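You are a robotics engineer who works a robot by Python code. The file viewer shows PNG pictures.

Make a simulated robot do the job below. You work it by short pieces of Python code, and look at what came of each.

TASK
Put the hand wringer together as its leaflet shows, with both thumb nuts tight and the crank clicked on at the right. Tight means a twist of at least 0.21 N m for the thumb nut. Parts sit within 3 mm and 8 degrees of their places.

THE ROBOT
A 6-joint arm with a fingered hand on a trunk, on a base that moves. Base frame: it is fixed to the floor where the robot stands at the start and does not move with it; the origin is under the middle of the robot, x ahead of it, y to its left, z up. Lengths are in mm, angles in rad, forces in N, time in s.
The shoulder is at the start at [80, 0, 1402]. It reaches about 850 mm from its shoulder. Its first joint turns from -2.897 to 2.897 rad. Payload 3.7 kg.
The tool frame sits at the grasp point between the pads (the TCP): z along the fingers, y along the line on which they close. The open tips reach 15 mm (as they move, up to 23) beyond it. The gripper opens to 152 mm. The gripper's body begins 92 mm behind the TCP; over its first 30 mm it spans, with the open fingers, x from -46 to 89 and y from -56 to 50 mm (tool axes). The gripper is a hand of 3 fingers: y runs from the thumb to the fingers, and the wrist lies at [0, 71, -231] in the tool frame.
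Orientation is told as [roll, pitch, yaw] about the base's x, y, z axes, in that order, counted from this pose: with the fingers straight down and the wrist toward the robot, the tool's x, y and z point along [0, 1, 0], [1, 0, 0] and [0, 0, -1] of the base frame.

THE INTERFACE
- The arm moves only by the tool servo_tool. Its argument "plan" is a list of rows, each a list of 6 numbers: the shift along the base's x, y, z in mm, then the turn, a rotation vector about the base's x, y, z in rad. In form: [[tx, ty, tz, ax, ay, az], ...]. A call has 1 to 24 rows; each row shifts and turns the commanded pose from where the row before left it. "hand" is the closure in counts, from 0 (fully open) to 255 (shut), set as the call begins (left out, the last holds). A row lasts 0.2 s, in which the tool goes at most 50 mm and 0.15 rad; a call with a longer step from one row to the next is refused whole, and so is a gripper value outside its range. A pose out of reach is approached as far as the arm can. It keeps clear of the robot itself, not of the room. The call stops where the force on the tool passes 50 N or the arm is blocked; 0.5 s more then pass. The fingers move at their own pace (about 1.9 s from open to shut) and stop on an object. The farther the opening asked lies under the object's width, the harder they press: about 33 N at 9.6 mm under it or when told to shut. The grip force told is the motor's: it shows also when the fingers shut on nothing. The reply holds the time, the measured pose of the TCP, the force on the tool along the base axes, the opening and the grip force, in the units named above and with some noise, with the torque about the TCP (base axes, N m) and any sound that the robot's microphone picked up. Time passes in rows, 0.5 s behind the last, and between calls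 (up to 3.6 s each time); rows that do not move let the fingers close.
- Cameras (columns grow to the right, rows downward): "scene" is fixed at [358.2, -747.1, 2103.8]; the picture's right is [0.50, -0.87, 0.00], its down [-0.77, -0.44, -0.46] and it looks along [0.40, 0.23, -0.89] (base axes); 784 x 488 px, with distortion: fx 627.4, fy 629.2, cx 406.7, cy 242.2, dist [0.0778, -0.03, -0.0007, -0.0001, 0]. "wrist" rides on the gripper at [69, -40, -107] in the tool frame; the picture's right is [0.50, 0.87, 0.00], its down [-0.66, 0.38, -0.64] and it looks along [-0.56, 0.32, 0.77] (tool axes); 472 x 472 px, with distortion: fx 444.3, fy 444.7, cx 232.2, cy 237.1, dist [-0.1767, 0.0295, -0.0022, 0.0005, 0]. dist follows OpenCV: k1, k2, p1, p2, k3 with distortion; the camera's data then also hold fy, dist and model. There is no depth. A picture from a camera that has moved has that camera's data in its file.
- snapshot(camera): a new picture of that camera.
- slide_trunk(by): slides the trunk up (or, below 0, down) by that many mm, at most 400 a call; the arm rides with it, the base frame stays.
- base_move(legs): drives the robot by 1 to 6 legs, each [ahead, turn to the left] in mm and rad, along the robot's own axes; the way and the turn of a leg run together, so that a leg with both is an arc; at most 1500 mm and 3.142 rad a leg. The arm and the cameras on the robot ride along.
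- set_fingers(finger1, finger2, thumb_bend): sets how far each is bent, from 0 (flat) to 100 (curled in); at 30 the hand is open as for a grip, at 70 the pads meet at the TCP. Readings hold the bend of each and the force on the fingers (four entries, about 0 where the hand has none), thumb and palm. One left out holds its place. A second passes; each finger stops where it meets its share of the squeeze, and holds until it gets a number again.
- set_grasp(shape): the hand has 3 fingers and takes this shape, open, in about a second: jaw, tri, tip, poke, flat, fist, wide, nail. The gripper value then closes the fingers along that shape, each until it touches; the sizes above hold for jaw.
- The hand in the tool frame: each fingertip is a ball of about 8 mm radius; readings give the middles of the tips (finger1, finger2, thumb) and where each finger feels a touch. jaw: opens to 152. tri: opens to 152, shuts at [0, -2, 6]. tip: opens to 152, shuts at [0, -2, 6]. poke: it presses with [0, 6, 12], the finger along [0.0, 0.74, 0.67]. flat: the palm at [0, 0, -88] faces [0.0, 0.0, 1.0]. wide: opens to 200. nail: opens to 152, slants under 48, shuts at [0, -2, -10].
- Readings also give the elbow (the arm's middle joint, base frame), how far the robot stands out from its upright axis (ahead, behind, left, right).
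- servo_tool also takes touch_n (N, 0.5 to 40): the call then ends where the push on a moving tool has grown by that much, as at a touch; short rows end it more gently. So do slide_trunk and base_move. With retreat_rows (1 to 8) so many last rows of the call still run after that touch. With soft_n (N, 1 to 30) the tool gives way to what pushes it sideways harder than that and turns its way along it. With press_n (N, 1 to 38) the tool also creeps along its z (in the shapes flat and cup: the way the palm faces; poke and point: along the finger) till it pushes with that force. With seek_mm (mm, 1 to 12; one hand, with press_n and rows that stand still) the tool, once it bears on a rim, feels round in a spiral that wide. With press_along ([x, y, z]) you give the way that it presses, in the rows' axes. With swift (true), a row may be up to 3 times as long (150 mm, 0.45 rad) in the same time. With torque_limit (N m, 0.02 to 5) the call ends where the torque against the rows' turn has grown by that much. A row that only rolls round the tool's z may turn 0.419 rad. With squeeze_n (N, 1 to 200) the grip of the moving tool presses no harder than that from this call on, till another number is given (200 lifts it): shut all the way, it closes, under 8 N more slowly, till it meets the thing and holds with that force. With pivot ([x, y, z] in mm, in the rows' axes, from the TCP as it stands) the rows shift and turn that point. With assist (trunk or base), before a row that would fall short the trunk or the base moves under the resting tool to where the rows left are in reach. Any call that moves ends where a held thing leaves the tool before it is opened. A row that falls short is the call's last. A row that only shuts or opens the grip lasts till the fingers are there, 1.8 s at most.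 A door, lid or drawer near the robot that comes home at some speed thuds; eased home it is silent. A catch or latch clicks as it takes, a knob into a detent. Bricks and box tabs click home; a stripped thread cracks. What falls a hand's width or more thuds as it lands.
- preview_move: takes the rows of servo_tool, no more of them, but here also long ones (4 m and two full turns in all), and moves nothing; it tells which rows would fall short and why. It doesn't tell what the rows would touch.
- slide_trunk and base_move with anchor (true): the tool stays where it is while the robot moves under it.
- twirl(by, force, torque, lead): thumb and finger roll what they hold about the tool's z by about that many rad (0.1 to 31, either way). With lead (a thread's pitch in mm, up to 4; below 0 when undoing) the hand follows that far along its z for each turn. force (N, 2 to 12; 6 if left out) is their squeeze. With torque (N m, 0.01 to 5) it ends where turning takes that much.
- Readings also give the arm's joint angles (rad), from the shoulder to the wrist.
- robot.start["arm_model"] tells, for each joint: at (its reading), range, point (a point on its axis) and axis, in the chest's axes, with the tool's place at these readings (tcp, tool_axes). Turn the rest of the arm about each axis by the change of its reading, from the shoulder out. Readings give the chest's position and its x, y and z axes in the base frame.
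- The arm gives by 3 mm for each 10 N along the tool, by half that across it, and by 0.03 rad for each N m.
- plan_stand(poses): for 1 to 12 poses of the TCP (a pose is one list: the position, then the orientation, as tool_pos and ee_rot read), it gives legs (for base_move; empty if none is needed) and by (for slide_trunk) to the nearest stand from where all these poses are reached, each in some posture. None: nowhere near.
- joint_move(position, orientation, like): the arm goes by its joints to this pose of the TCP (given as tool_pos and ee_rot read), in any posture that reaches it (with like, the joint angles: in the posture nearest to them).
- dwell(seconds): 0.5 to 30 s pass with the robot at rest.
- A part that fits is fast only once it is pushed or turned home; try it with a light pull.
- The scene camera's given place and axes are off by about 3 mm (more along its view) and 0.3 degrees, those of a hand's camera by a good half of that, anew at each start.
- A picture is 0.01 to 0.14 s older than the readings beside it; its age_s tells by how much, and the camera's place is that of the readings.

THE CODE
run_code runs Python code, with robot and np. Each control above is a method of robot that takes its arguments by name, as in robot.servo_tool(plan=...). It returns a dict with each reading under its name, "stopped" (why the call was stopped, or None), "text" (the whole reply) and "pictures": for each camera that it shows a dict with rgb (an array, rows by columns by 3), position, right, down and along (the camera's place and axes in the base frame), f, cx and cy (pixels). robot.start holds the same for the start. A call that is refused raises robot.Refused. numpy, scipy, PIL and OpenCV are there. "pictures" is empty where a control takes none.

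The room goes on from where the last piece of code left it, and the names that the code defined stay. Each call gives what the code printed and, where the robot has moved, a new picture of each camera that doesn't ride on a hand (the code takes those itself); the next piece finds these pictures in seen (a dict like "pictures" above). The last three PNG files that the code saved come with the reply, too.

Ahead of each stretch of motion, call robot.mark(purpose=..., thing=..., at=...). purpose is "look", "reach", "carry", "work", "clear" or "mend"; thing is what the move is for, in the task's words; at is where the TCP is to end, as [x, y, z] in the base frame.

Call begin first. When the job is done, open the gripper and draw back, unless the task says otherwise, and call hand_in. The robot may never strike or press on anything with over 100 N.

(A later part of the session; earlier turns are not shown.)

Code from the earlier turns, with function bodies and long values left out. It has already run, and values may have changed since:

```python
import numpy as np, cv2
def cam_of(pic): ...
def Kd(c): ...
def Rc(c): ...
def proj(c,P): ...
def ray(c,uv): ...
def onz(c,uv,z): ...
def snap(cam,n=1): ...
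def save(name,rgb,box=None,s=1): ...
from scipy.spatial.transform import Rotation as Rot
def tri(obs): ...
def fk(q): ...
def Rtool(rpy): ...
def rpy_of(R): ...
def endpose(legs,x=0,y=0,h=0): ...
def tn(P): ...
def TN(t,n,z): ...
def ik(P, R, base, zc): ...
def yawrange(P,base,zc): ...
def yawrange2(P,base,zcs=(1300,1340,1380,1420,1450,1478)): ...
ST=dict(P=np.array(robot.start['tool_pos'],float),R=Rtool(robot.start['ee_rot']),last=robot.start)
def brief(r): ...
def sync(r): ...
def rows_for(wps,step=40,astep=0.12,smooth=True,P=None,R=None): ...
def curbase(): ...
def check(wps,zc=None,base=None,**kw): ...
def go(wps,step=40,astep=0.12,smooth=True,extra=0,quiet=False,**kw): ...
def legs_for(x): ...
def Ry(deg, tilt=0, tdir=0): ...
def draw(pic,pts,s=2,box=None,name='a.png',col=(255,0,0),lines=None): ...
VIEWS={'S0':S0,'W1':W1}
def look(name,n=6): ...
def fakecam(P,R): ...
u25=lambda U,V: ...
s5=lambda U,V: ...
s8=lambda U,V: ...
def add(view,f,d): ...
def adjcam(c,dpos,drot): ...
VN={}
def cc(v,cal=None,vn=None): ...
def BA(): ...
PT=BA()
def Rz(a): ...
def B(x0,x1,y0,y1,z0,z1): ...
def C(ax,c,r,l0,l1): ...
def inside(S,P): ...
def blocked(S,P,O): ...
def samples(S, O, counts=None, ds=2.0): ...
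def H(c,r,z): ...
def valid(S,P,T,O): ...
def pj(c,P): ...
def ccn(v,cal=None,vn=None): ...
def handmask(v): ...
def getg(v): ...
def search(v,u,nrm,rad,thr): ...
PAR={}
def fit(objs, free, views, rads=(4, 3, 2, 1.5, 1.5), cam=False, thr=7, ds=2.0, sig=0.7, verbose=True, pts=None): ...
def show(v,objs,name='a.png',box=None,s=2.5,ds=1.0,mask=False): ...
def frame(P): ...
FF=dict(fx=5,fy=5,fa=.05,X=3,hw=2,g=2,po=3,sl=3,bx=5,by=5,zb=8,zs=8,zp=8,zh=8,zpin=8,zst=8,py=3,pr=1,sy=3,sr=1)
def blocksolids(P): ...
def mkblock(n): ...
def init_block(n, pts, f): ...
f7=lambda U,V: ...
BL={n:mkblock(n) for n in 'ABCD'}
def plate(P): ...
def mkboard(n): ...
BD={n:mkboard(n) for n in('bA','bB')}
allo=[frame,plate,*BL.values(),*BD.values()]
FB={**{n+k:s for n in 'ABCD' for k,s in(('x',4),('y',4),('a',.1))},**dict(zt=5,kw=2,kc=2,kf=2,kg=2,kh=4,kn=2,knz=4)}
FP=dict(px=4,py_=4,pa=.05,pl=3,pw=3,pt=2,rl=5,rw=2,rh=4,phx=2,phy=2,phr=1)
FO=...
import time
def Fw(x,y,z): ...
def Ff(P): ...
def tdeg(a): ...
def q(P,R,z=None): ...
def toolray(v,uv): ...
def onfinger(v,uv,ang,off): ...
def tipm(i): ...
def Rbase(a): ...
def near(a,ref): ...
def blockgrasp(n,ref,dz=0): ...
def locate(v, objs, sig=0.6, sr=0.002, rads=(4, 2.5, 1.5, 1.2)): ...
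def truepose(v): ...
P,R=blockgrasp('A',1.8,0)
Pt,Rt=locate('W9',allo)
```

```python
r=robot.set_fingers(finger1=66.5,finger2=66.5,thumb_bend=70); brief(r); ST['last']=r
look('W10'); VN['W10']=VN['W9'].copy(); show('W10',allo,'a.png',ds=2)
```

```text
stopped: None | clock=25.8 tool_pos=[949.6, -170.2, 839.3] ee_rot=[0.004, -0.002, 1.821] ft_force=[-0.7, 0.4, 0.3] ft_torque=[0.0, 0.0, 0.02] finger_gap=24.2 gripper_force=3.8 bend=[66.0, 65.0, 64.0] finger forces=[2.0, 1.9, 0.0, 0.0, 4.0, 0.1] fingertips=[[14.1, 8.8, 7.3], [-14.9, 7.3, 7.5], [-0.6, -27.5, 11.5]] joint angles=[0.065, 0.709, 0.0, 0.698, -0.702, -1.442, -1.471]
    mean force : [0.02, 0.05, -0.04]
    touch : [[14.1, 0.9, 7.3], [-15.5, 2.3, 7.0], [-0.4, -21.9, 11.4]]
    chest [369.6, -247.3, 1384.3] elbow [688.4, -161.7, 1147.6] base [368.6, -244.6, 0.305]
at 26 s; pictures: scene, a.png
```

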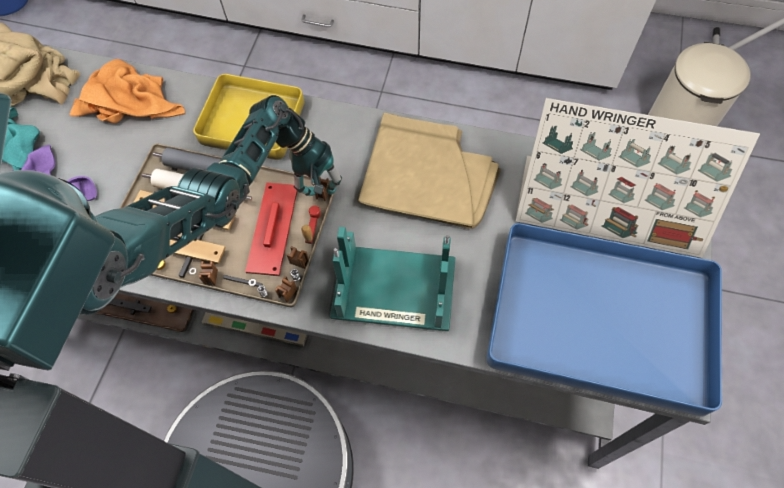

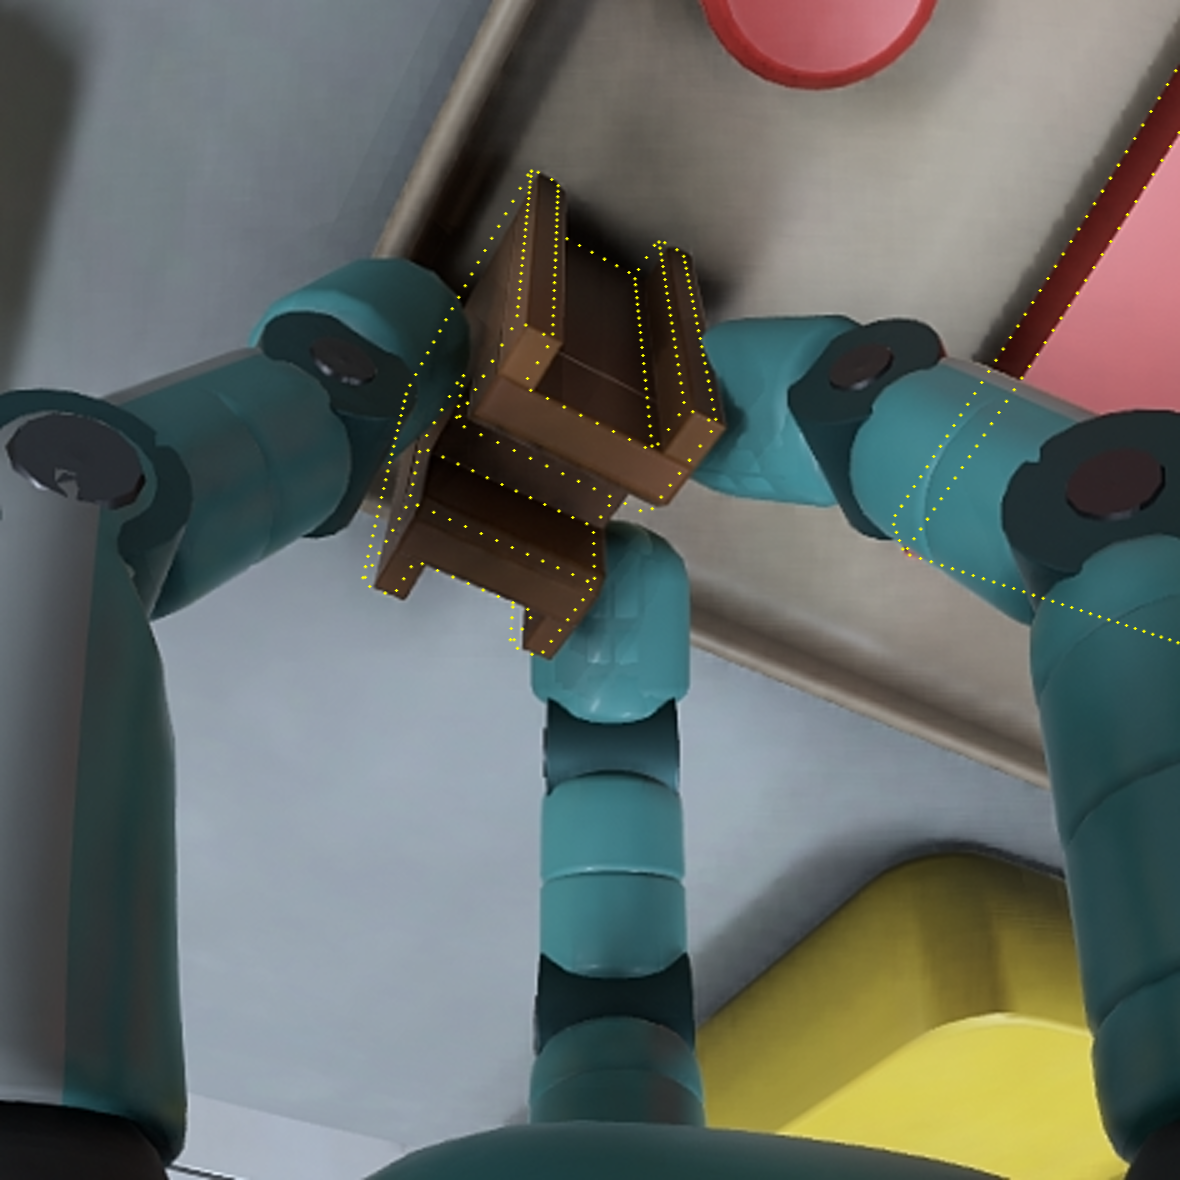

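```python
def blocksolids(P):
    w,c,f,g,h,nw,nz,ch=P['kw'],P['kc'],P['kf'],P['kg'],P['kh'],P['kn'],P['knz'],P['kch']
    S=[B(-w,w,-c,c,0,nz)]
    for q in(-1,1):
        S+=[B(-w,w,q*nw,q*c,nz,h-ch),B(-w,w,q*(nw+ch),q*c,h-ch,h)]+[B(s*g,s*w,q*c,q*f,0,h) for s in(-1,1)]
    return S
PAR['kch']=2.0
fit([(BL['A'],None)],dict(kch=1,kn=.5,kh=.5,knz=1),['W5','W7','W8','W9'],rads=(3,2,1.5))
HELD={}
def set_held(v,Rw,tw):
    Pt,Rt=truepose(v); HELD['R']=Rt.T@Rw; HELD['t']=Rt.T@(tw-Pt)
def heldmodel(v,solids,piv=np.zeros(3)):
    def m(P):
        Pt,Rt=truepose(v); M=Rot.from_rotvec([P['h3'],P['h4'],P['h5']]).as_matrix()
        return solids(P),Rt@M@HELD['R'],Pt+Rt@(M@(HELD['t']-piv)+piv+[P['h0'],P['h1'],P['h2']])
    return m
def fit_held(v,solids,rads=(6,4,2.5,1.5,1.2),s=2,sr=.06,others=(),**kw):
    PAR.update({'h%d'%i:0 for i in range(6)}); m=heldmodel(v,solids)
    fit([(m,None)],{'h0':s,'h1':s,'h2':s,'h3':sr,'h4':sr,'h5':sr},[v],rads=rads,ds=kw.pop('ds',1),**kw)
    S,Rw,tw=m(PAR); set_held(v,Rw,tw); PAR.update({'h%d'%i:0 for i in range(6)})
    print('held t',HELD['t'].round(2),'axes',HELD['R'].T.round(3).tolist()); return m
_,Rw,tw=BL['A'](PAR); set_held('W10',Rw,tw); m=fit_held('W10',blocksolids,thr=4)
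def tool_for(Rw,tw):
    R=Rw@HELD['R'].T; return tw-R@HELD['t'],R
def pick_sym(Rw,tw,Rref,n=2):
    c=[tool_for(Rw@Rz(2*np.pi*k/n),tw) for k in range(n)]
    return min(c,key=lambda pr:np.linalg.norm(Rot.from_matrix(pr[1]@Rref.T).as_rotvec()))
Pg,Rg=pick_sym(Rz(PAR['fa']),Fw(PAR['X'],0,1030),Ry(96)); print(tn(Pg),rpy_of(Rg))
P0=ST['P'].copy()
wp=[(P0+[0,0,50],None),(TN(500,825,1000),Ry(89)),(TN(610,770,1066),Ry(92)),(Pg,Rg)]
rows=check(wp)
```

```text
n 1139 median|r| 0.23 kch=2.0(0.0) kn=5.7(0.0) kh=44.0(0.0) knz=33.1(0.1)
n 310 median|r| 0.29 h0=0.4(0.1) h1=1.3(0.1) h2=-0.3(0.2) h3=-0.0015(0.0016) h4=-0.0004(0.0020) h5=-0.0116(0.0021)
held t [  1.88 -11.42  33.7 ] axes [[-0.004, -1.0, -0.002], [-1.0, 0.004, -0.004], [0.004, 0.002, -1.0]]
[ 771.  662. 1064.] [ 0.00386113 -0.00221505  1.97249177]
14 rows: ['0.56/591/q7 -1.5', '0.48/581/q7 -1.5', '0.36/560/q7 -1.6', '0.27/538/q7 -1.8', '0.20/517/q7 -1.9', '0.14/499/q7 -2.0', '0.12/484/q7 -2.1', '0.12/472/q7 -2.3', '0.11/464/q7 -2.4', '0.12/458/q7 -2.4', '0.16/455/q7 -2.5', '0.19/455/q7 -2.6', '0.24/459/q7 -2.6', '0.29/466/q7 -2.7', '0.29/471/q7 -2.7']
at 26 s; pictures: none, as the robot has not moved
```

```python
robot.mark(purpose='carry',thing='bearing block',at=list((Pg-[0,0,120]).round()))
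r=go(wp,extra=1)
look('W11'); Pt,Rt=locate('W11',[frame]); m=fit_held('W11',blocksolids,thr=4)
def rel(v):
    Pt,Rt=truepose(v); tw=Pt+Rt@HELD['t']; Rw=Rz(PAR['fa']).T@Rt@HELD['R']
    if Rw[0,0]<0: Rw=Rw@Rz(np.pi)
    print('part in frame',Ff(tw).round(2),'rot deg',np.degrees(Rot.from_matrix(Rw).as_rotvec()).round(2)); return Ff(tw)
rel('W11'); show('W11',[frame,m],'a.png',ds=2)
```

```text
stopped: None | clock=29.3 tool_pos=[863.0, -537.1, 1065.0] ee_rot=[0.002, 0.002, 1.972] ft_force=[0.3, 0.2, 0.4] ft_torque=[0.02, -0.05, -0.04] finger_gap=24.0 gripper_force=5.4 bend=[66.0, 66.0, 65.0] finger forces=[2.1, 3.4, 0.0, 0.0, 5.7, 0.0] fingertips=[[13.9, 8.2, 5.6], [-13.0, 8.5, 5.9], [-0.6, -27.5, 11.5]] joint angles=[0.876, 0.695, 0.0, 1.614, -0.377, -1.695, -2.71]
    touch : [[14.6, 1.6, 6.3], [-13.8, 1.4, 5.7], [-0.8, -22.1, 10.6]]
    joints allow a turn about the tool's z of : [0.873, -0.349]
    chest [369.8, -247.2, 1384.3] elbow [651.8, -354.5, 1143.0] base [368.6, -244.6, 0.305]
    meas-cmd [-0.3 -0.5  1.3] [-0.003 -0.003 -0.   ]
locate W11 627 0.19 [0.2997 0.5113 0.2798 0.0027 0.0001 0.0006]
n 325 median|r| 0.19 h0=-0.7(0.1) h1=-0.7(0.1) h2=-1.5(0.2) h3=-0.0576(0.0014) h4=-0.0084(0.0016) h5=0.0050(0.0016)
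held t [  0.98 -10.13  32.8 ] axes [[0.001, -0.998, 0.055], [-1.0, -0.002, -0.012], [0.012, -0.055, -0.998]]
part in frame [ 103.6     1.05 1032.64] rot deg [ 0.65  3.2  -0.29]
at 29 s; pictures: scene, a.png
```

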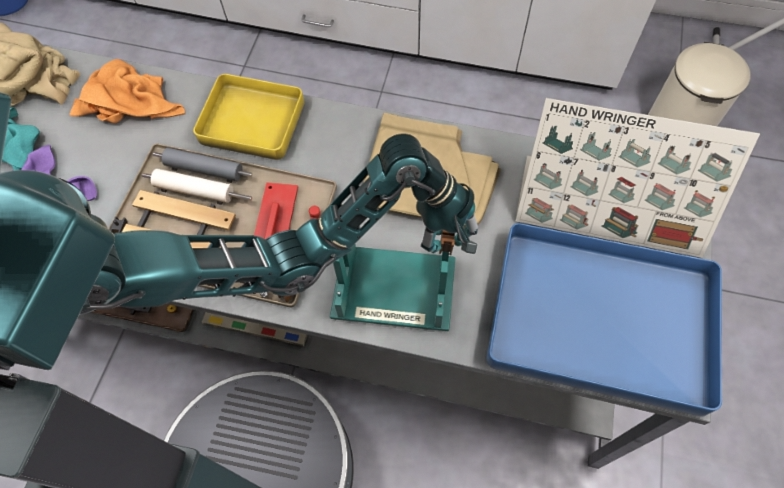

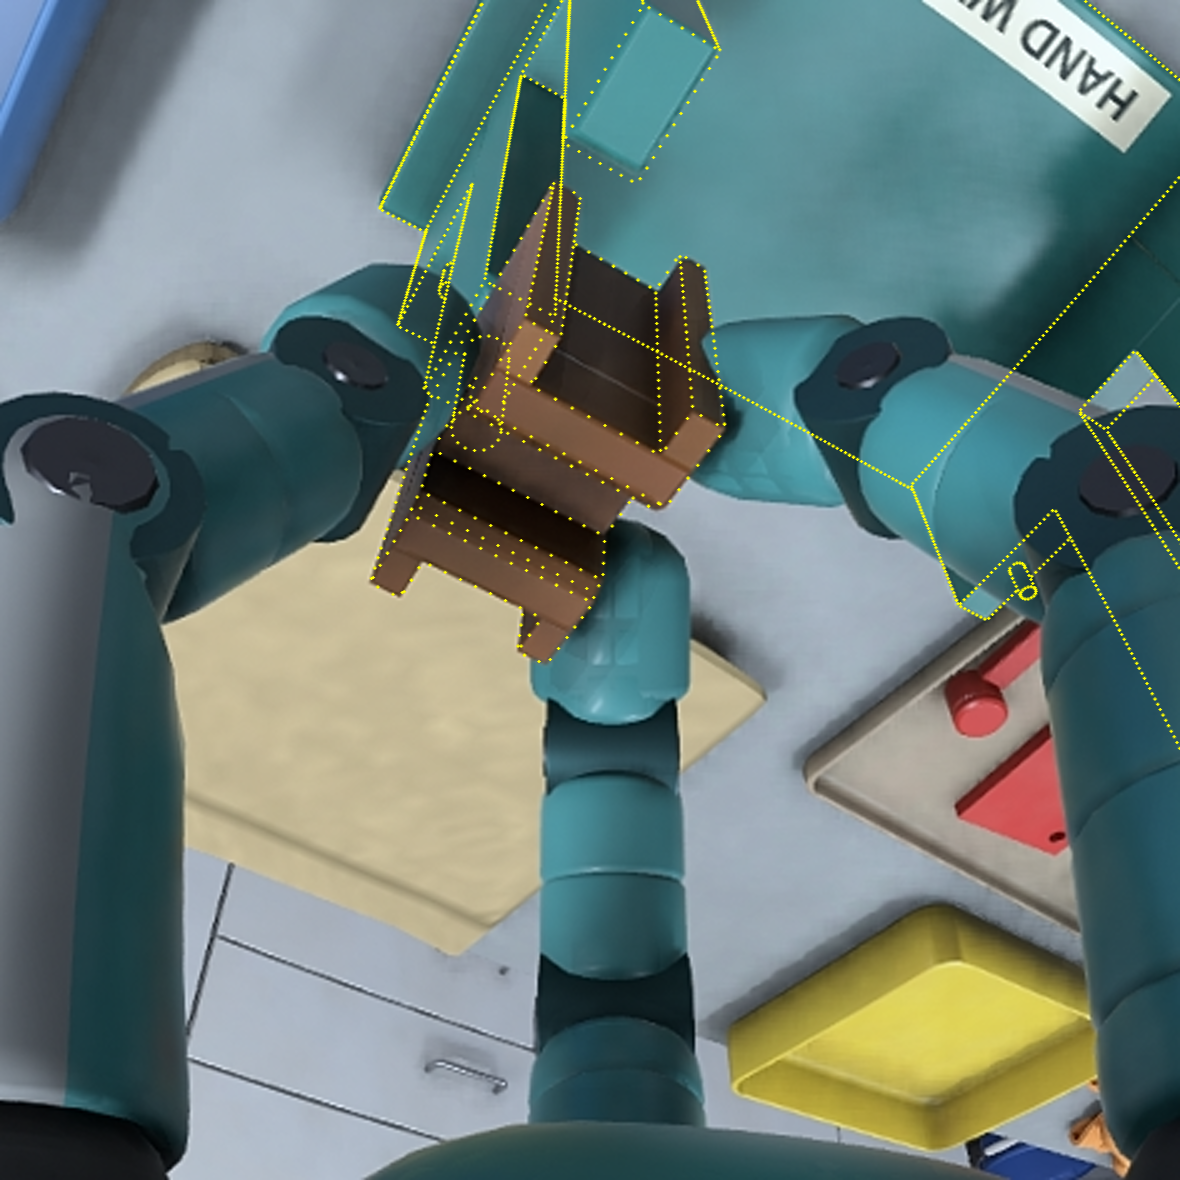

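```python
LOG=[]
def step_to(v,P,R,rotgain=1.0,rotdead=0.0,via=(),**kw):
    Pt,Rt=truepose(v); ST['P'],ST['R']=Pt,Rt
    if np.linalg.norm(Rot.from_matrix(R@Rt.T).as_rotvec())<rotdead:
        P=P+(R-Rt)@HELD.get('t',np.zeros(3)); R=Rt
    q0=ST['last']['joint angles']; r=go([*via,(P,R)],**kw); LOG.append((Pt,Rt,P,R,q0,r)); return r
Pg,Rg=pick_sym(Rz(PAR['fa']),Fw(PAR['X'],0,1003),Ry(96))
r=step_to('W11',Pg,Rg,step=10,extra=1,touch_n=4)
look('W12'); Pt,Rt=locate('W12',[frame]); m=fit_held('W12',blocksolids,thr=4); rel('W12'); show('W12',[frame,m],'a.png',ds=2)
```

```text
stopped: None | clock=30.9 tool_pos=[862.6, -537.0, 1032.3] ee_rot=[0.021, 0.054, 1.982] ft_force=[0.4, -0.4, 0.5] ft_torque=[0.03, -0.01, -0.04] finger_gap=24.0 gripper_force=5.7 bend=[66.0, 66.0, 65.0] finger forces=[2.2, 3.4, 0.0, 0.0, 5.8, 0.0] fingertips=[[13.9, 8.2, 5.6], [-13.0, 8.5, 5.9], [-0.6, -27.5, 11.5]] joint angles=[0.855, 0.614, 0.0, 1.618, -0.417, -1.585, -2.684]
    touch : [[14.4, 1.6, 6.4], [-13.9, 0.8, 6.2], [0.0, -22.7, 10.9]]
    joints allow a turn about the tool's z of : [1.047, -0.349]
    chest [369.6, -247.4, 1384.3] elbow [639.5, -340.0, 1124.5] base [368.6, -244.6, 0.305]
    meas-cmd [ 0.1 -0.7 -2.9] [-0.002  0.008  0.004]
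locate W12 543 0.21 [-0.0484  0.5164 -0.0656  0.0032 -0.0015 -0.0015]
n 332 median|r| 0.23 h0=0.5(0.1) h1=0.9(0.1) h2=-0.1(0.2) h3=-0.0026(0.0014) h4=-0.0035(0.0017) h5=0.0008(0.0016)
held t [ 1.36 -9.14 32.78] axes [[0.001, -0.998, 0.058], [-1.0, -0.002, -0.016], [0.016, -0.058, -0.998]]
part in frame [ 104.09   -0.19 1000.26] rot deg [-0.14  0.35  0.08]
at 31 s; pictures: scene, a.png
```

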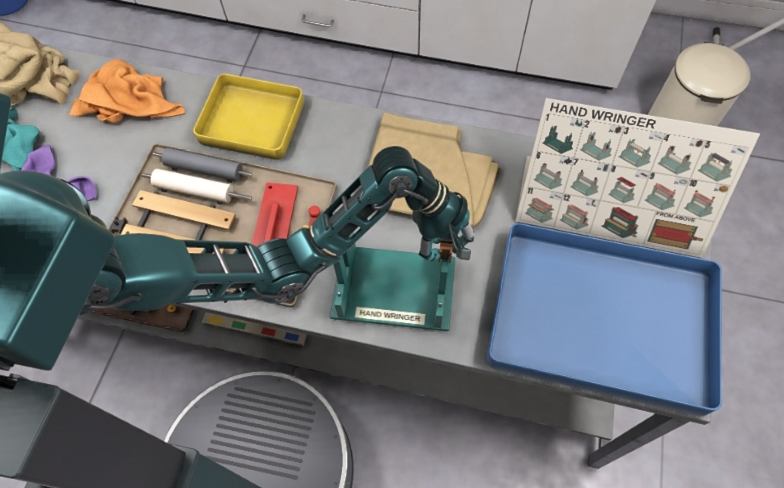

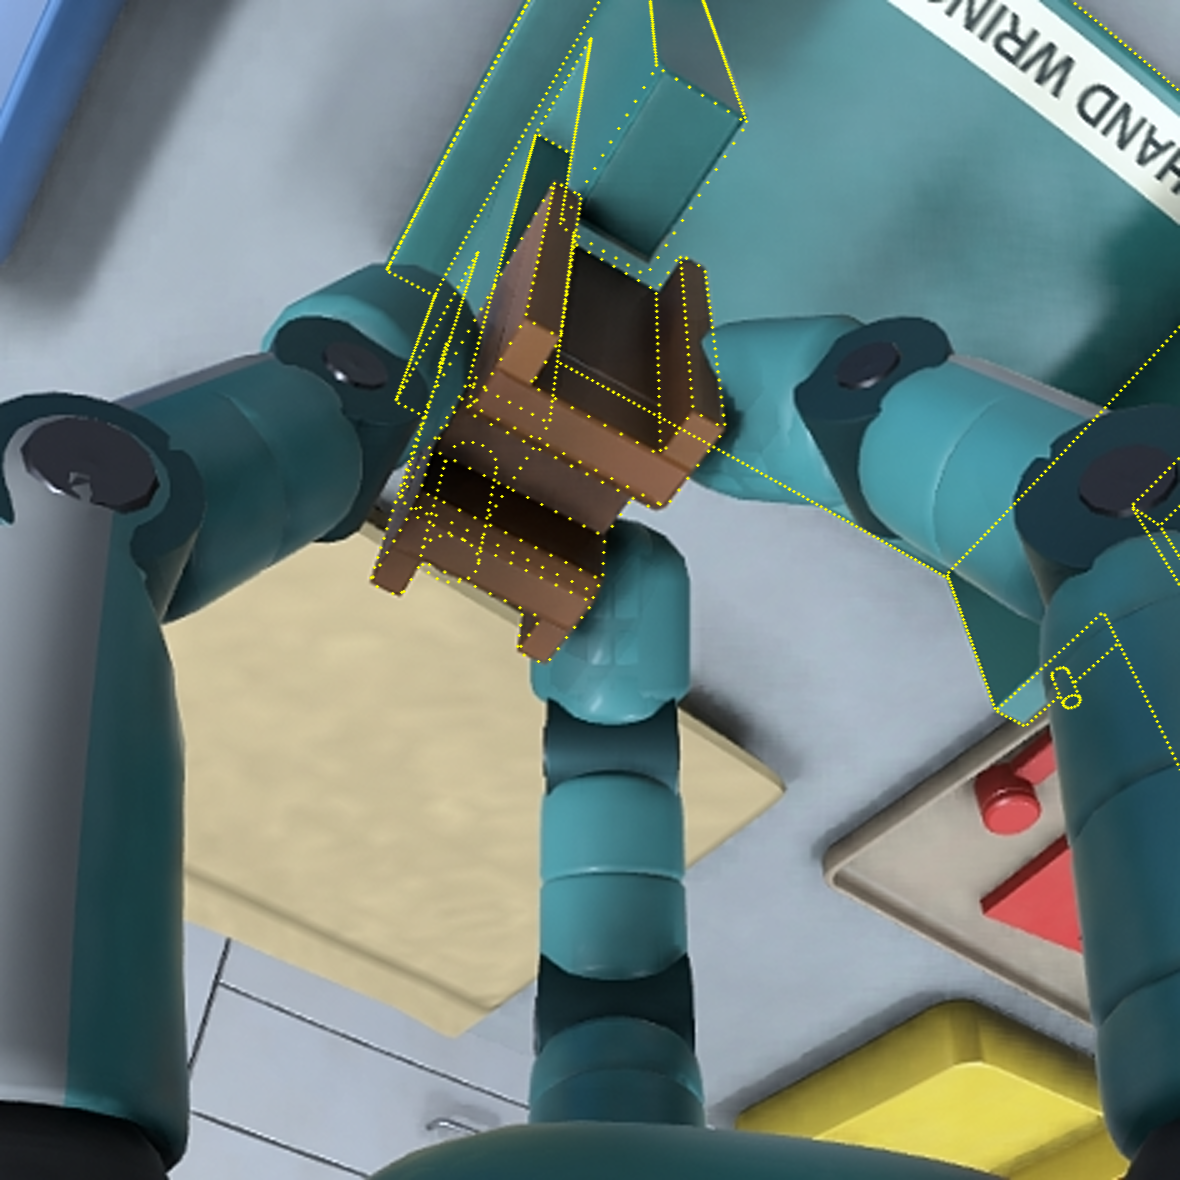

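```python
for v,p in VIEWS.items():
    if 'Rt' in p: print(v,(p['Rt'].T@(p['position']-p['tcp'])).round(2),(p['Rt'].T@p['along']).round(4),(p['Rt'].T@p['right']).round(4))
Pt,Rt=truepose('W12'); ST['P'],ST['R']=Pt,Rt
dX=Rz(PAR['fa'])@np.array([0.8,0.1,0])
r=go([(Pt+dX+[0,0,-1],None),(Pt+dX+[0,0,-16],None)],step=3,smooth=False,touch_n=3)
look('W13'); Pt,Rt=locate('W13',[frame]); m=fit_held('W13',blocksolids,thr=4); rel('W13'); show('W13',[frame,m],'a.png',ds=2)
```

```text
W1 [  66.87  -39.56 -108.47] [-0.5574  0.3215  0.7655] [0.4995 0.8663 0.    ]
W2 [  67.96  -40.75 -107.46] [-0.5576  0.3228  0.7648] [ 0.5002  0.8659 -0.0006]
W3 [  68.22  -40.61 -107.21] [-0.5568  0.3232  0.7653] [ 0.5002  0.866  -0.0019]
W4 [  67.93  -40.78 -107.42] [-0.5572  0.3223  0.7653] [ 0.4993  0.8663 -0.0013]
W5 [  67.74  -39.82 -105.75] [-0.5576  0.3212  0.7655] [0.5    0.866  0.0008]
W6 [  67.09  -39.69 -108.08] [-0.5578  0.3211  0.7652] [0.4998 0.8661 0.0009]
W7 [  68.4   -42.05 -106.38] [-0.5558  0.322   0.7664] [ 0.4995  0.8663 -0.0016]
W8 [  66.62  -40.29 -106.39] [-0.5561  0.3234  0.7656] [ 0.5025  0.8645 -0.0002]
W9 [  68.72  -40.44 -105.81] [-0.5591  0.3204  0.7646] [0.4975 0.8675 0.0003]
W10 [  68.72  -40.44 -105.81] [-0.5589  0.3205  0.7647] [ 0.4973  0.8675 -0.0001]
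W11 [  67.91  -41.23 -106.78] [-0.5567  0.3206  0.7663] [0.4999 0.8661 0.0009]
W12 [  68.69  -40.41 -106.56] [-0.5588  0.3212  0.7645] [0.5006 0.8658 0.0022]
stopped: None | clock=32.5 tool_pos=[862.8, -538.3, 1015.7] ee_rot=[0.021, 0.054, 1.98] ft_force=[-0.3, -0.3, -0.7] ft_torque=[0.01, 0.02, -0.01] finger_gap=24.0 gripper_force=5.7 bend=[66.0, 66.0, 65.0] finger forces=[2.2, 3.5, 0.0, 0.1, 5.8, 0.0] fingertips=[[13.9, 8.2, 5.6], [-13.0, 8.5, 5.9], [-0.6, -27.5, 11.5]] joint angles=[0.857, 0.595, 0.0, 1.588, -0.417, -1.539, -2.665]
    touch : [[14.2, 2.6, 5.7], [-13.6, 0.7, 6.0], [-0.2, -21.5, 11.2]]
    joints allow a turn about the tool's z of : [1.047, -0.349]
    chest [369.6, -247.4, 1384.3] elbow [632.4, -338.0, 1125.0] base [368.6, -244.6, 0.305]
    meas-cmd [-0.4 -1.4 -0.8] [-0.003  0.001 -0.   ]
locate W13 508 0.28 [-0.3145  0.775   0.4801  0.0007  0.0003 -0.0042]
n 232 median|r| 0.32 h0=-2.4(0.2) h1=0.9(0.1) h2=2.4(0.4) h3=0.0075(0.0017) h4=0.0300(0.0039) h5=-0.0124(0.0027)
held t [-0.19 -8.53 35.02] axes [[-0.009, -0.999, 0.05], [-1.0, 0.01, 0.014], [-0.015, -0.05, -0.999]]
part in frame [104.91   0.52 981.7 ] rot deg [-2.04 -0.15  0.43]
at 33 s; pictures: scene, a.png
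```

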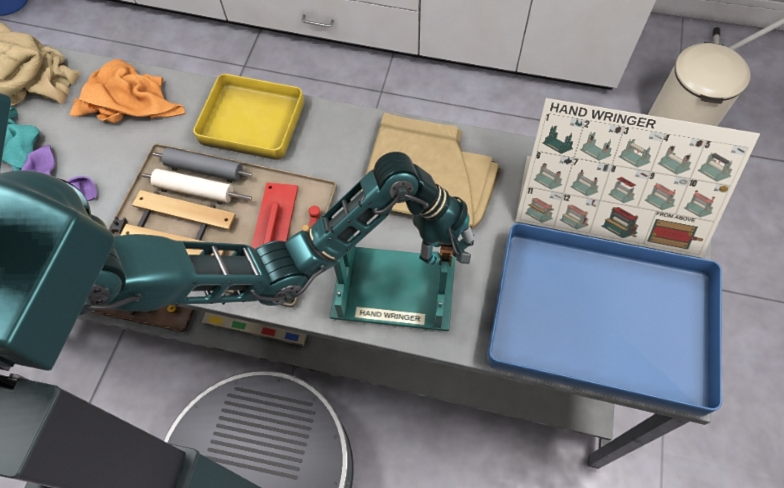

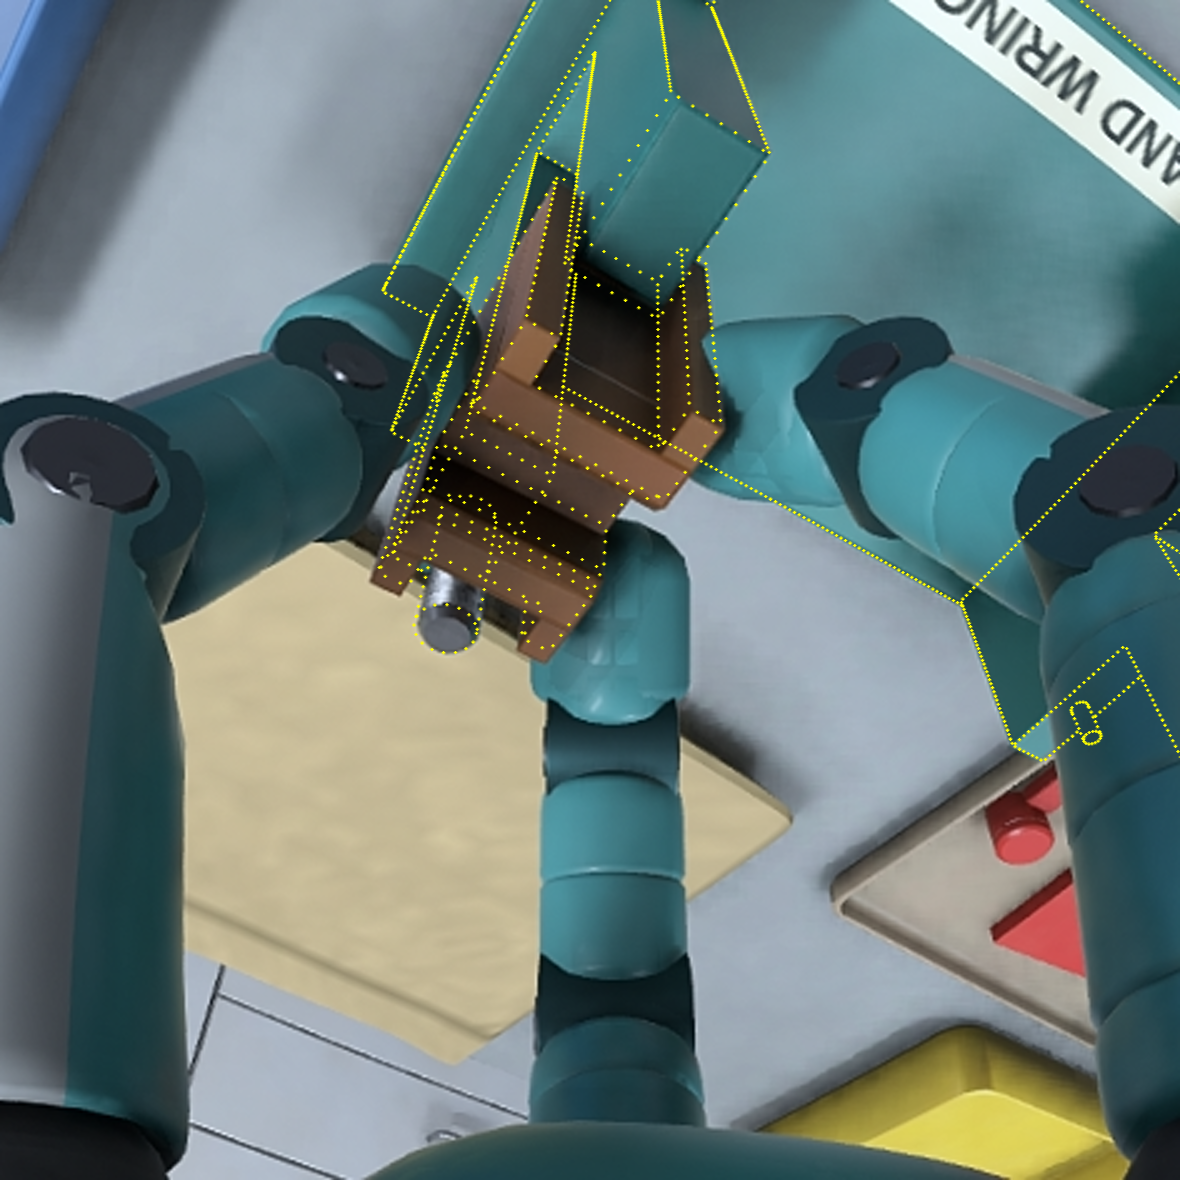

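```python
CAMP0=np.array([68.7,-39.7,-107.]); al=np.array([-.5575,.3218,.7653]); al/=np.linalg.norm(al); rt=np.array([.5,.866,0]); rt-=al*(rt@al); rt/=np.linalg.norm(rt); MN=np.array([rt,np.cross(al,rt),al])
raw={v:(p['position'].copy(),Rc(p),p['tcp'].copy(),p['Rt'].copy()) for v,p in VIEWS.items() if 'Rt' in p}
dd=np.array([pos-Rt@CAMP0-tcp for pos,Rcm,tcp,Rt in raw.values()]); print(dd.mean(0),dd.std(0))
dr=np.array([Rot.from_matrix(Rcm.T@MN@Rt.T).as_rotvec() for pos,Rcm,tcp,Rt in raw.values()]); print(dr.mean(0),dr.std(0))
BIAS=dd.mean(0)
def fuse(p):
    pos,Rcm,tcp,Rt=p['raw']; Ra=Rcm.T@MN; R=Rot.from_rotvec(.5*Rot.from_matrix(Ra@Rt.T).as_rotvec()).as_matrix()@Rt
    T=.5*(pos-R@CAMP0+tcp+BIAS); p['tcp']=T; p['Rt']=R; p['position']=T+R@CAMP0; p['right'],p['down'],p['along']=MN@R.T
for v in raw: VIEWS[v]['raw']=raw[v]; fuse(VIEWS[v])
def look(name,n=6):
    p=snap('wrist',n); l=ST['last']; p['raw']=(p['position'].copy(),Rc(p),np.array(l['tool_pos']),Rtool(l['ee_rot'])); fuse(p)
    p['cmdP']=ST['P'].copy(); p['cmdR']=ST['R'].copy(); p['tips']=np.array(l['fingertips']); VIEWS[name]=p; VN.pop(name,None); return p
def sync(r):
    ST['P']=np.array(r['tool_pos'],float)+BIAS; ST['R']=Rtool(r['ee_rot']); ST['last']=r
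sync(ST['last'])
r=go([(ST['P']*[1,1,0]+[0,0,942],None)],step=6,smooth=False,touch_n=4)
look('W14'); save('a.png',VIEWS['W14']['rgb'],None,2)
```

```text
[ 1.04921344 -0.59344569 -0.04448241] [0.59237284 0.6331113  0.92458493]
[-0.00003462  0.00002695 -0.00000199] [0.00081336 0.00123701 0.00177725]
stopped: None | clock=36.0 tool_pos=[863.0, -536.7, 941.4] ee_rot=[0.021, 0.054, 1.98] ft_force=[-1.5, -1.5, 0.0] ft_torque=[-0.01, 0.05, -0.04] finger_gap=24.0 gripper_force=5.9 bend=[66.0, 66.0, 65.0] finger forces=[2.3, 3.7, 0.0, 0.0, 6.1, 0.1] fingertips=[[13.9, 8.2, 5.6], [-13.0, 8.5, 5.9], [-0.6, -27.5, 11.5]] joint angles=[0.853, 0.513, 0.0, 1.436, -0.433, -1.328, -2.566]
    touch : [[13.9, 1.8, 6.1], [-12.6, 0.5, 5.3], [0.6, -22.2, 11.5]]
    joints allow a turn about the tool's z of : [1.92, -0.349]
    chest [369.4, -247.6, 1384.3] elbow [617.5, -324.4, 1101.7] base [368.6, -244.6, 0.305]
    meas-cmd [-0.8  2.2 -0.6] [ 0. -0. -0.]
at 36 s; pictures: scene, a.png
```

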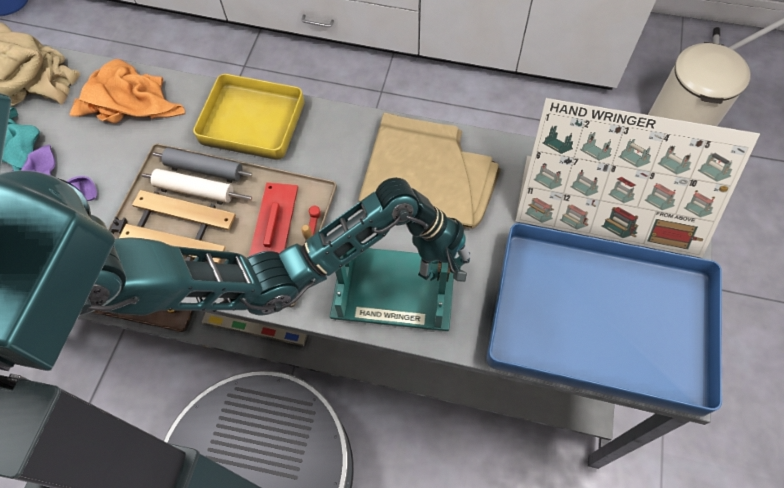

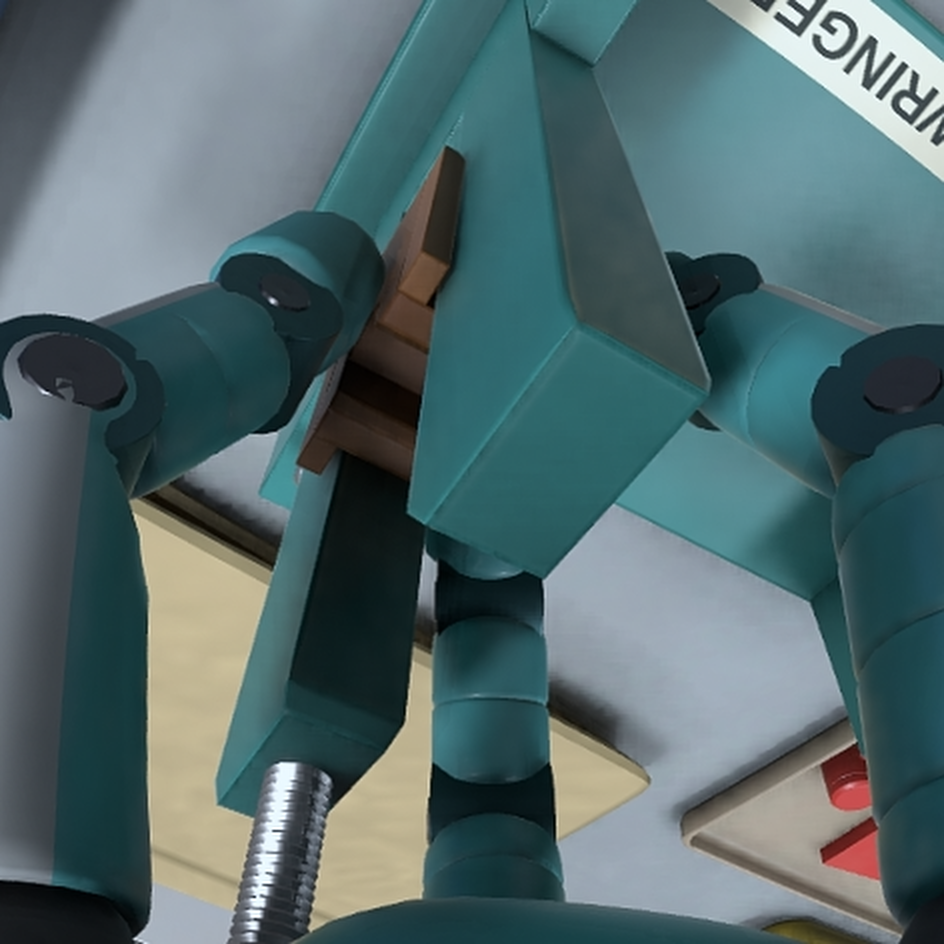

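```python
robot.mark(purpose='clear',thing='bearing block',at=list((ST['P']*[1,1,0]+[0,0,1050]).round()))
r=robot.set_fingers(finger1=63,finger2=63,thumb_bend=53); brief(r); ST['last']=r
look('W15'); save('a.png',VIEWS['W15']['rgb'],None,2)
```

```text
stopped: None | clock=37.4 tool_pos=[863.1, -536.7, 941.3] ee_rot=[0.021, 0.054, 1.982] ft_force=[0.0, 0.0, -0.8] ft_torque=[-0.05, -0.04, -0.01] finger_gap=39.3 gripper_force=0.1 bend=[63.0, 63.0, 53.0] finger forces=[0.0, 0.0, 0.1, 0.0, 0.0, 0.0] fingertips=[[18.6, 10.7, 6.8], [-18.4, 10.5, 6.1], [-0.2, -40.2, 5.9]] joint angles=[0.855, 0.513, 0.0, 1.436, -0.431, -1.326, -2.567]
    mean force : [-0.22, -0.3, -0.23]
    chest [369.7, -247.4, 1384.3] elbow [615.4, -325.4, 1104.7] base [368.6, -244.6, 0.305]
at 37 s; pictures: scene, a.png
```

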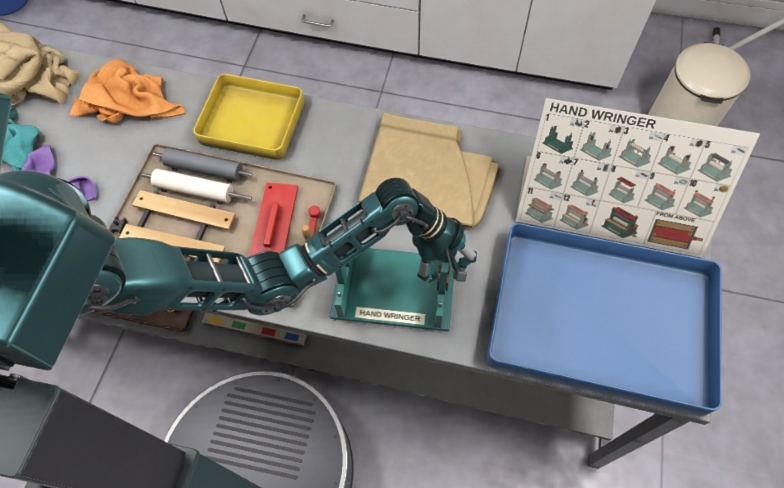

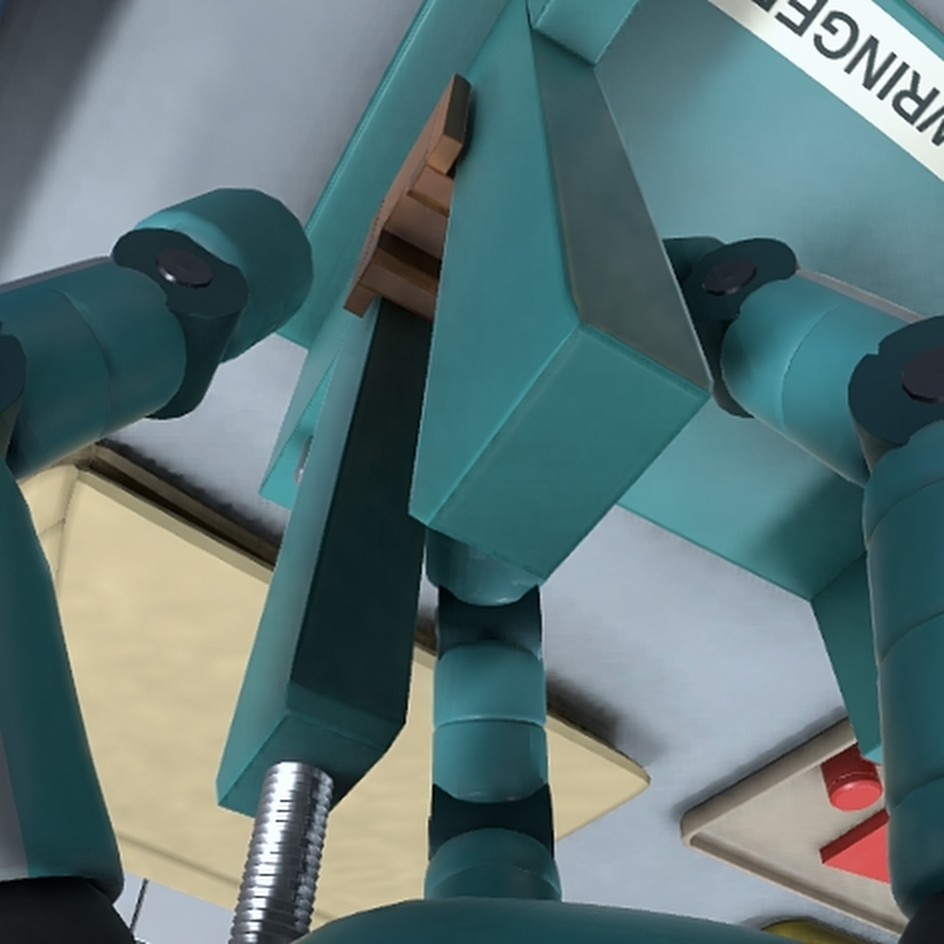

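```python
def frame(P):
    S=[B(-P['bx'],P['bx'],-P['by'],P['by'],P['zb']-8,P['zb'])]
    for s in(-1,1):
        x0,x1=s*(P['X']-P['hw']),s*(P['X']+P['hw']); tp=P['tp']
        S+=[B(x0,x1,-P['g'],P['g'],P['zb'],P['zs'])]
        for q in(-1,1):
            S+=[B(x0,x1,q*P['g'],q*P['po'],P['zb'],P['zp']-P['tl']),B(x0+s*tp,x1-s*tp,q*(P['g']+tp),q*P['po'],P['zp']-P['tl'],P['zp']),B(x0,x1,q*P['po'],q*P['sl'],P['zb'],P['zh']),C(2,(s*P['X'],q*P['py']),P['pr'],P['zh'],P['zpin']-.5)]
        S+=[C(2,(s*P['X'],s*P['sy']),P['sr'],P['zp'],P['zst']-.5)]
    return S,Rz(P['fa']),np.array([P['fx'],P['fy'],0])
PAR.update(tp=1.2,tl=6)
def seated(n,side,solids):
    def m(P): return solids(P),Rz(P['fa']),Rz(P['fa'])@np.array([side*P['X']+P[n+'dx'],P[n+'dy'],0])+[P['fx'],P['fy'],P[n+'z']]
    return m
PAR.update(R1dx=0,R1dy=0,R1z=PAR['zs']); R1b=seated('R1',1,blocksolids)
hb=(np.array([(530,170),(730,250),(740,450),(560,680),(360,600)])/2.5).tolist()
for v in('W11','W12','W13','W14'): VIEWS[v]['mask']=[hb]
for v in list(VN): VN[v]=np.zeros(6)
VS=['S0','W1','W2','W3','W4','W5','W7','W8','W11','W12','W14','W15']
early=VS[:8]
objs=[(frame,None),(plate,None),(BL['A'],early),*[(BL[n],None) for n in 'BCD'],*[(m,None) for m in BD.values()],(R1b,['W15'])]
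FF.update(tp=.5,tl=3)
t0=time.time(); fit(objs,{**FF,**FB,**FP,**FO,'R1dx':1,'R1dy':1,'R1z':3},VS,rads=(4,2.5,1.5,1.2),cam=True,ds=3); print(time.time()-t0)
show('W15',[frame,R1b],'a.png',ds=1.5)
for n,obs in dict(sprA=[('W4',f7(464,567)),('W3',u25(896,501))],sprB=[('W4',f7(1148,594)),('W3',u25(1087,497))]).items():
    P,e=tri([(cc(v),uv) for v,uv in obs]); print(n,P.round(1),tn(P),e); PT[n]=P
```

```text
n 10047 median|r| 0.15 fx=824.2(0.5) fy=-451.0(0.5) fa=-1.1648(0.0008) X=105.1(0.1) hw=6.8(0.0) g=13.6(0.0) po=38.0(0.1) sl=85.7(0.1) bx=128.8(0.1) by=87.1(0.1) zb=815.9(1.1) zs=862.8(1.1) zp=999.1(1.1) zh=889.0(1.1) zpin=902.3(1.1) zst=1024.3(1.1) py=63.2(0.1) pr=2.7(0.1) sy=26.1(0.1) sr=3.9(0.0) tp=0.9(0.0) tl=3.5(0.1) Ax=951.4(0.6) Ay=-181.6(0.5) Aa=-1.3277(0.0016) Bx=772.8(0.5) By=-232.7(0.5) Ba=0.1506(0.0041) Cx=696.7(0.5) Cy=-253.5(0.5) Ca=1.5577(0.0034) Dx=644.0(0.6) Dy=-84.0(0.6) Da=-1.0563(0.0066) zt=806.8(1.1) kw=11.7(0.0) kc=12.8(0.0) kf=18.9(0.0) kg=7.7(0.0) kh=44.1(0.1) kn=5.7(0.0) knz=33.1(0.2) px=813.8(0.6) py_=-131.1(0.5) pa=0.4186(0.0010) pl=118.0(0.1) pw=37.9(0.1) pt=8.6(0.1) rl=53.7(0.2) rw=7.1(0.1) rh=26.5(0.2) phx=105.1(0.2) phy=26.0(0.2) phr=4.3(0.1) bAx=746.8(0.7) bAy=68.1(0.8) bAa=-1.3219(0.0011) bAhy=-0.0(3.0) bBx=664.3(0.7) bBy=35.5(0.8) bBa=-1.2954(0.0011) bBhy=0.2(3.0) ol=118.2(0.2) ow=21.0(0.0) ot=0.0(0.1) ohx=105.2(2.0) ohr=3.7(1.0) zo=826.5(1.2) R1dx=0.5(0.1) R1dy=-0.0(0.3) R1z=863.4(1.2)
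cal [ 4.2026 -1.8379 -6.5788  0.0003  0.0011 -0.0024] [-3.0833 -1.901  -2.7465 -0.0021 -0.0024  0.0012] sd [0.4603 0.4716 1.0562 0.0004 0.0005 0.0008]
{'W1': [-0.2909, -0.3238, -0.3805, -0.0001, 0.0006, 0.0001], 'W2': [0.1639, -0.3854, 0.1166, 0.0004, 0.0005, -0.0014], 'W3': [-0.7291, -0.2471, -0.2697, -0.0021, -0.0007, 0.0016], 'W4': [0.0217, -0.2201, 0.4625, 0.0, -0.0005, -0.0001], 'W5': [-0.2285, 0.0967, -0.0808, 0.0003, 0.0005, 0.0001], 'W7': [0.2494, -0.536, 0.1361, -0.0001, -0.0, -0.0002], 'W8': [0.3747, 0.5767, -0.4553, 0.0002, -0.0002, 0.0003], 'W11': [0.1623, 0.1553, 0.0559, 0.0003, 0.0, 0.0006], 'W12': [-0.2563, -0.0341, 0.1356, 0.002, -0.0005, -0.0003], 'W14': [0.2271, 0.4573, 0.2147, -0.0, 0.0004, -0.0002], 'W15': [0.2474, 0.4844, 0.1416, 0.0, -0.0001, -0.0006]}
62.1237256526947
sprA [ 737.2 -247.2  833. ] [457. 629. 833.] [[0.3, -0.3], [-0.2, 0.3]]
sprB [ 669.3 -207.6  833.4] [399. 576. 833.] [[0.6, -0.6], [-0.5, 0.5]]
at 37 s; pictures: a.png
```

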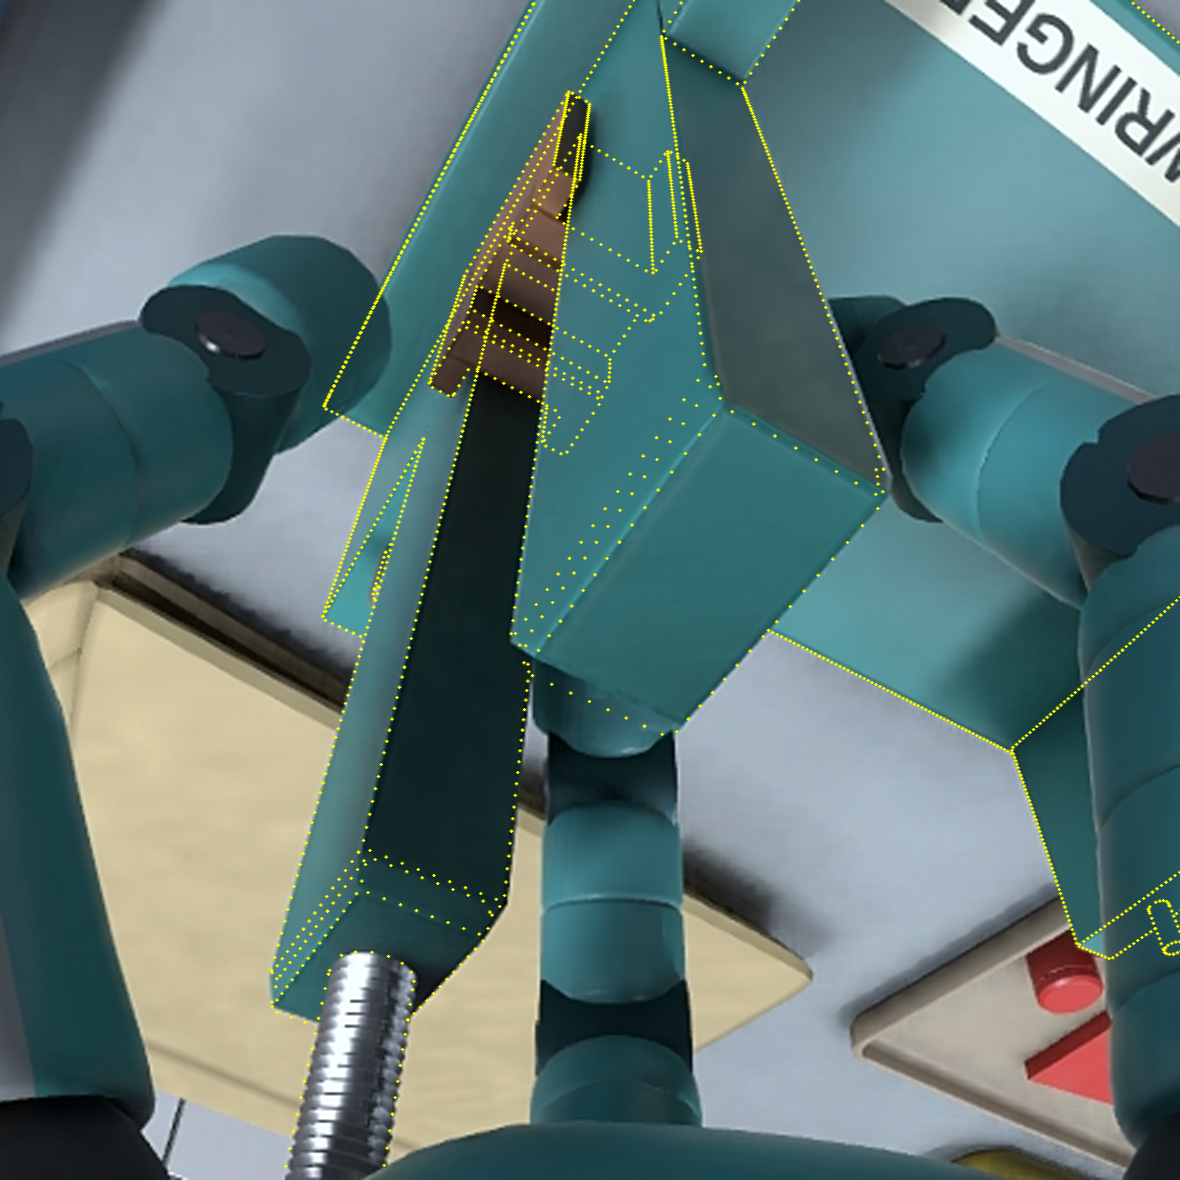

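```python
PAR['ot']=7.4
fit([(m,None) for m in BD.values()],FO,['S0','W2','W3','W4'],rads=(1.5,1.2))
r=robot.slide_trunk(by=86); brief(r); sync(r)
def blockgrasp(n,ref,dz=0,off=13.0,h=28):
    a=near(PAR[n+'a'],ref); R=Rbase(a)
    return np.array([PAR[n+'x'],PAR[n+'y'],PAR['zt']+h+6.4+dz])+R[:,1]*off,R
P,R=blockgrasp('C',1.56,36,off=13.5)
P0=ST['P'].copy()
wp=[(P0+[0,0,22],None),(TN(720,650,1064),Ry(94)),(TN(560,600,1060),Ry(88)),(TN(480,590,1020),Ry(82)),(P+[0,0,55],Ry(73)),(P,R)]
rows=check(wp)
```

```text
n 1573 median|r| 0.1 bAx=746.7(0.1) bAy=67.9(0.4) bAa=-1.3220(0.0007) bAhy=0.1(0.2) bBx=664.2(0.1) bBy=35.4(0.3) bBa=-1.2953(0.0008) bBhy=0.2(0.2) ol=118.3(0.1) ow=21.0(0.0) ot=7.4(0.1) ohx=105.2(0.2) ohr=3.7(0.1) zo=826.8(0.3)
stopped: None | clock=39.0 tool_pos=[863.0, -536.9, 1027.7] ee_rot=[0.021, 0.054, 1.982] ft_force=[-0.2, 0.0, -0.1] ft_torque=[-0.01, -0.02, 0.02] finger_gap=39.7 gripper_force=0.1 bend=[63.0, 63.0, 53.0] finger forces=[0.0, 0.0, 0.0, 0.0, 0.0, 0.1] fingertips=[[18.6, 10.7, 6.8], [-18.4, 11.5, 7.3], [-0.1, -41.0, 5.9]] joint angles=[0.855, 0.513, 0.0, 1.431, -0.431, -1.321, -2.566]
    chest [370.4, -247.5, 1472.1] elbow [616.0, -328.1, 1193.3] base [368.6, -244.6, 0.305]
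14 rows: ['0.44/504/q7 -2.6', '0.41/496/q7 -2.6', '0.41/468/q7 -2.6', '0.39/439/q7 -2.6', '0.32/411/q7 -2.5', '0.26/384/q7 -2.5', '0.19/359/q7 -2.5', '0.13/336/q7 -2.4', '0.10/331/q7 -2.3', '0.07/331/q7 -2.1', '0.06/346/q7 -2.0', '0.09/372/q7 -1.8', '0.11/400/q7 -1.6', '0.20/430/q7 -1.5', '0.25/445/q7 -1.4']
at 39 s; pictures: scene
```

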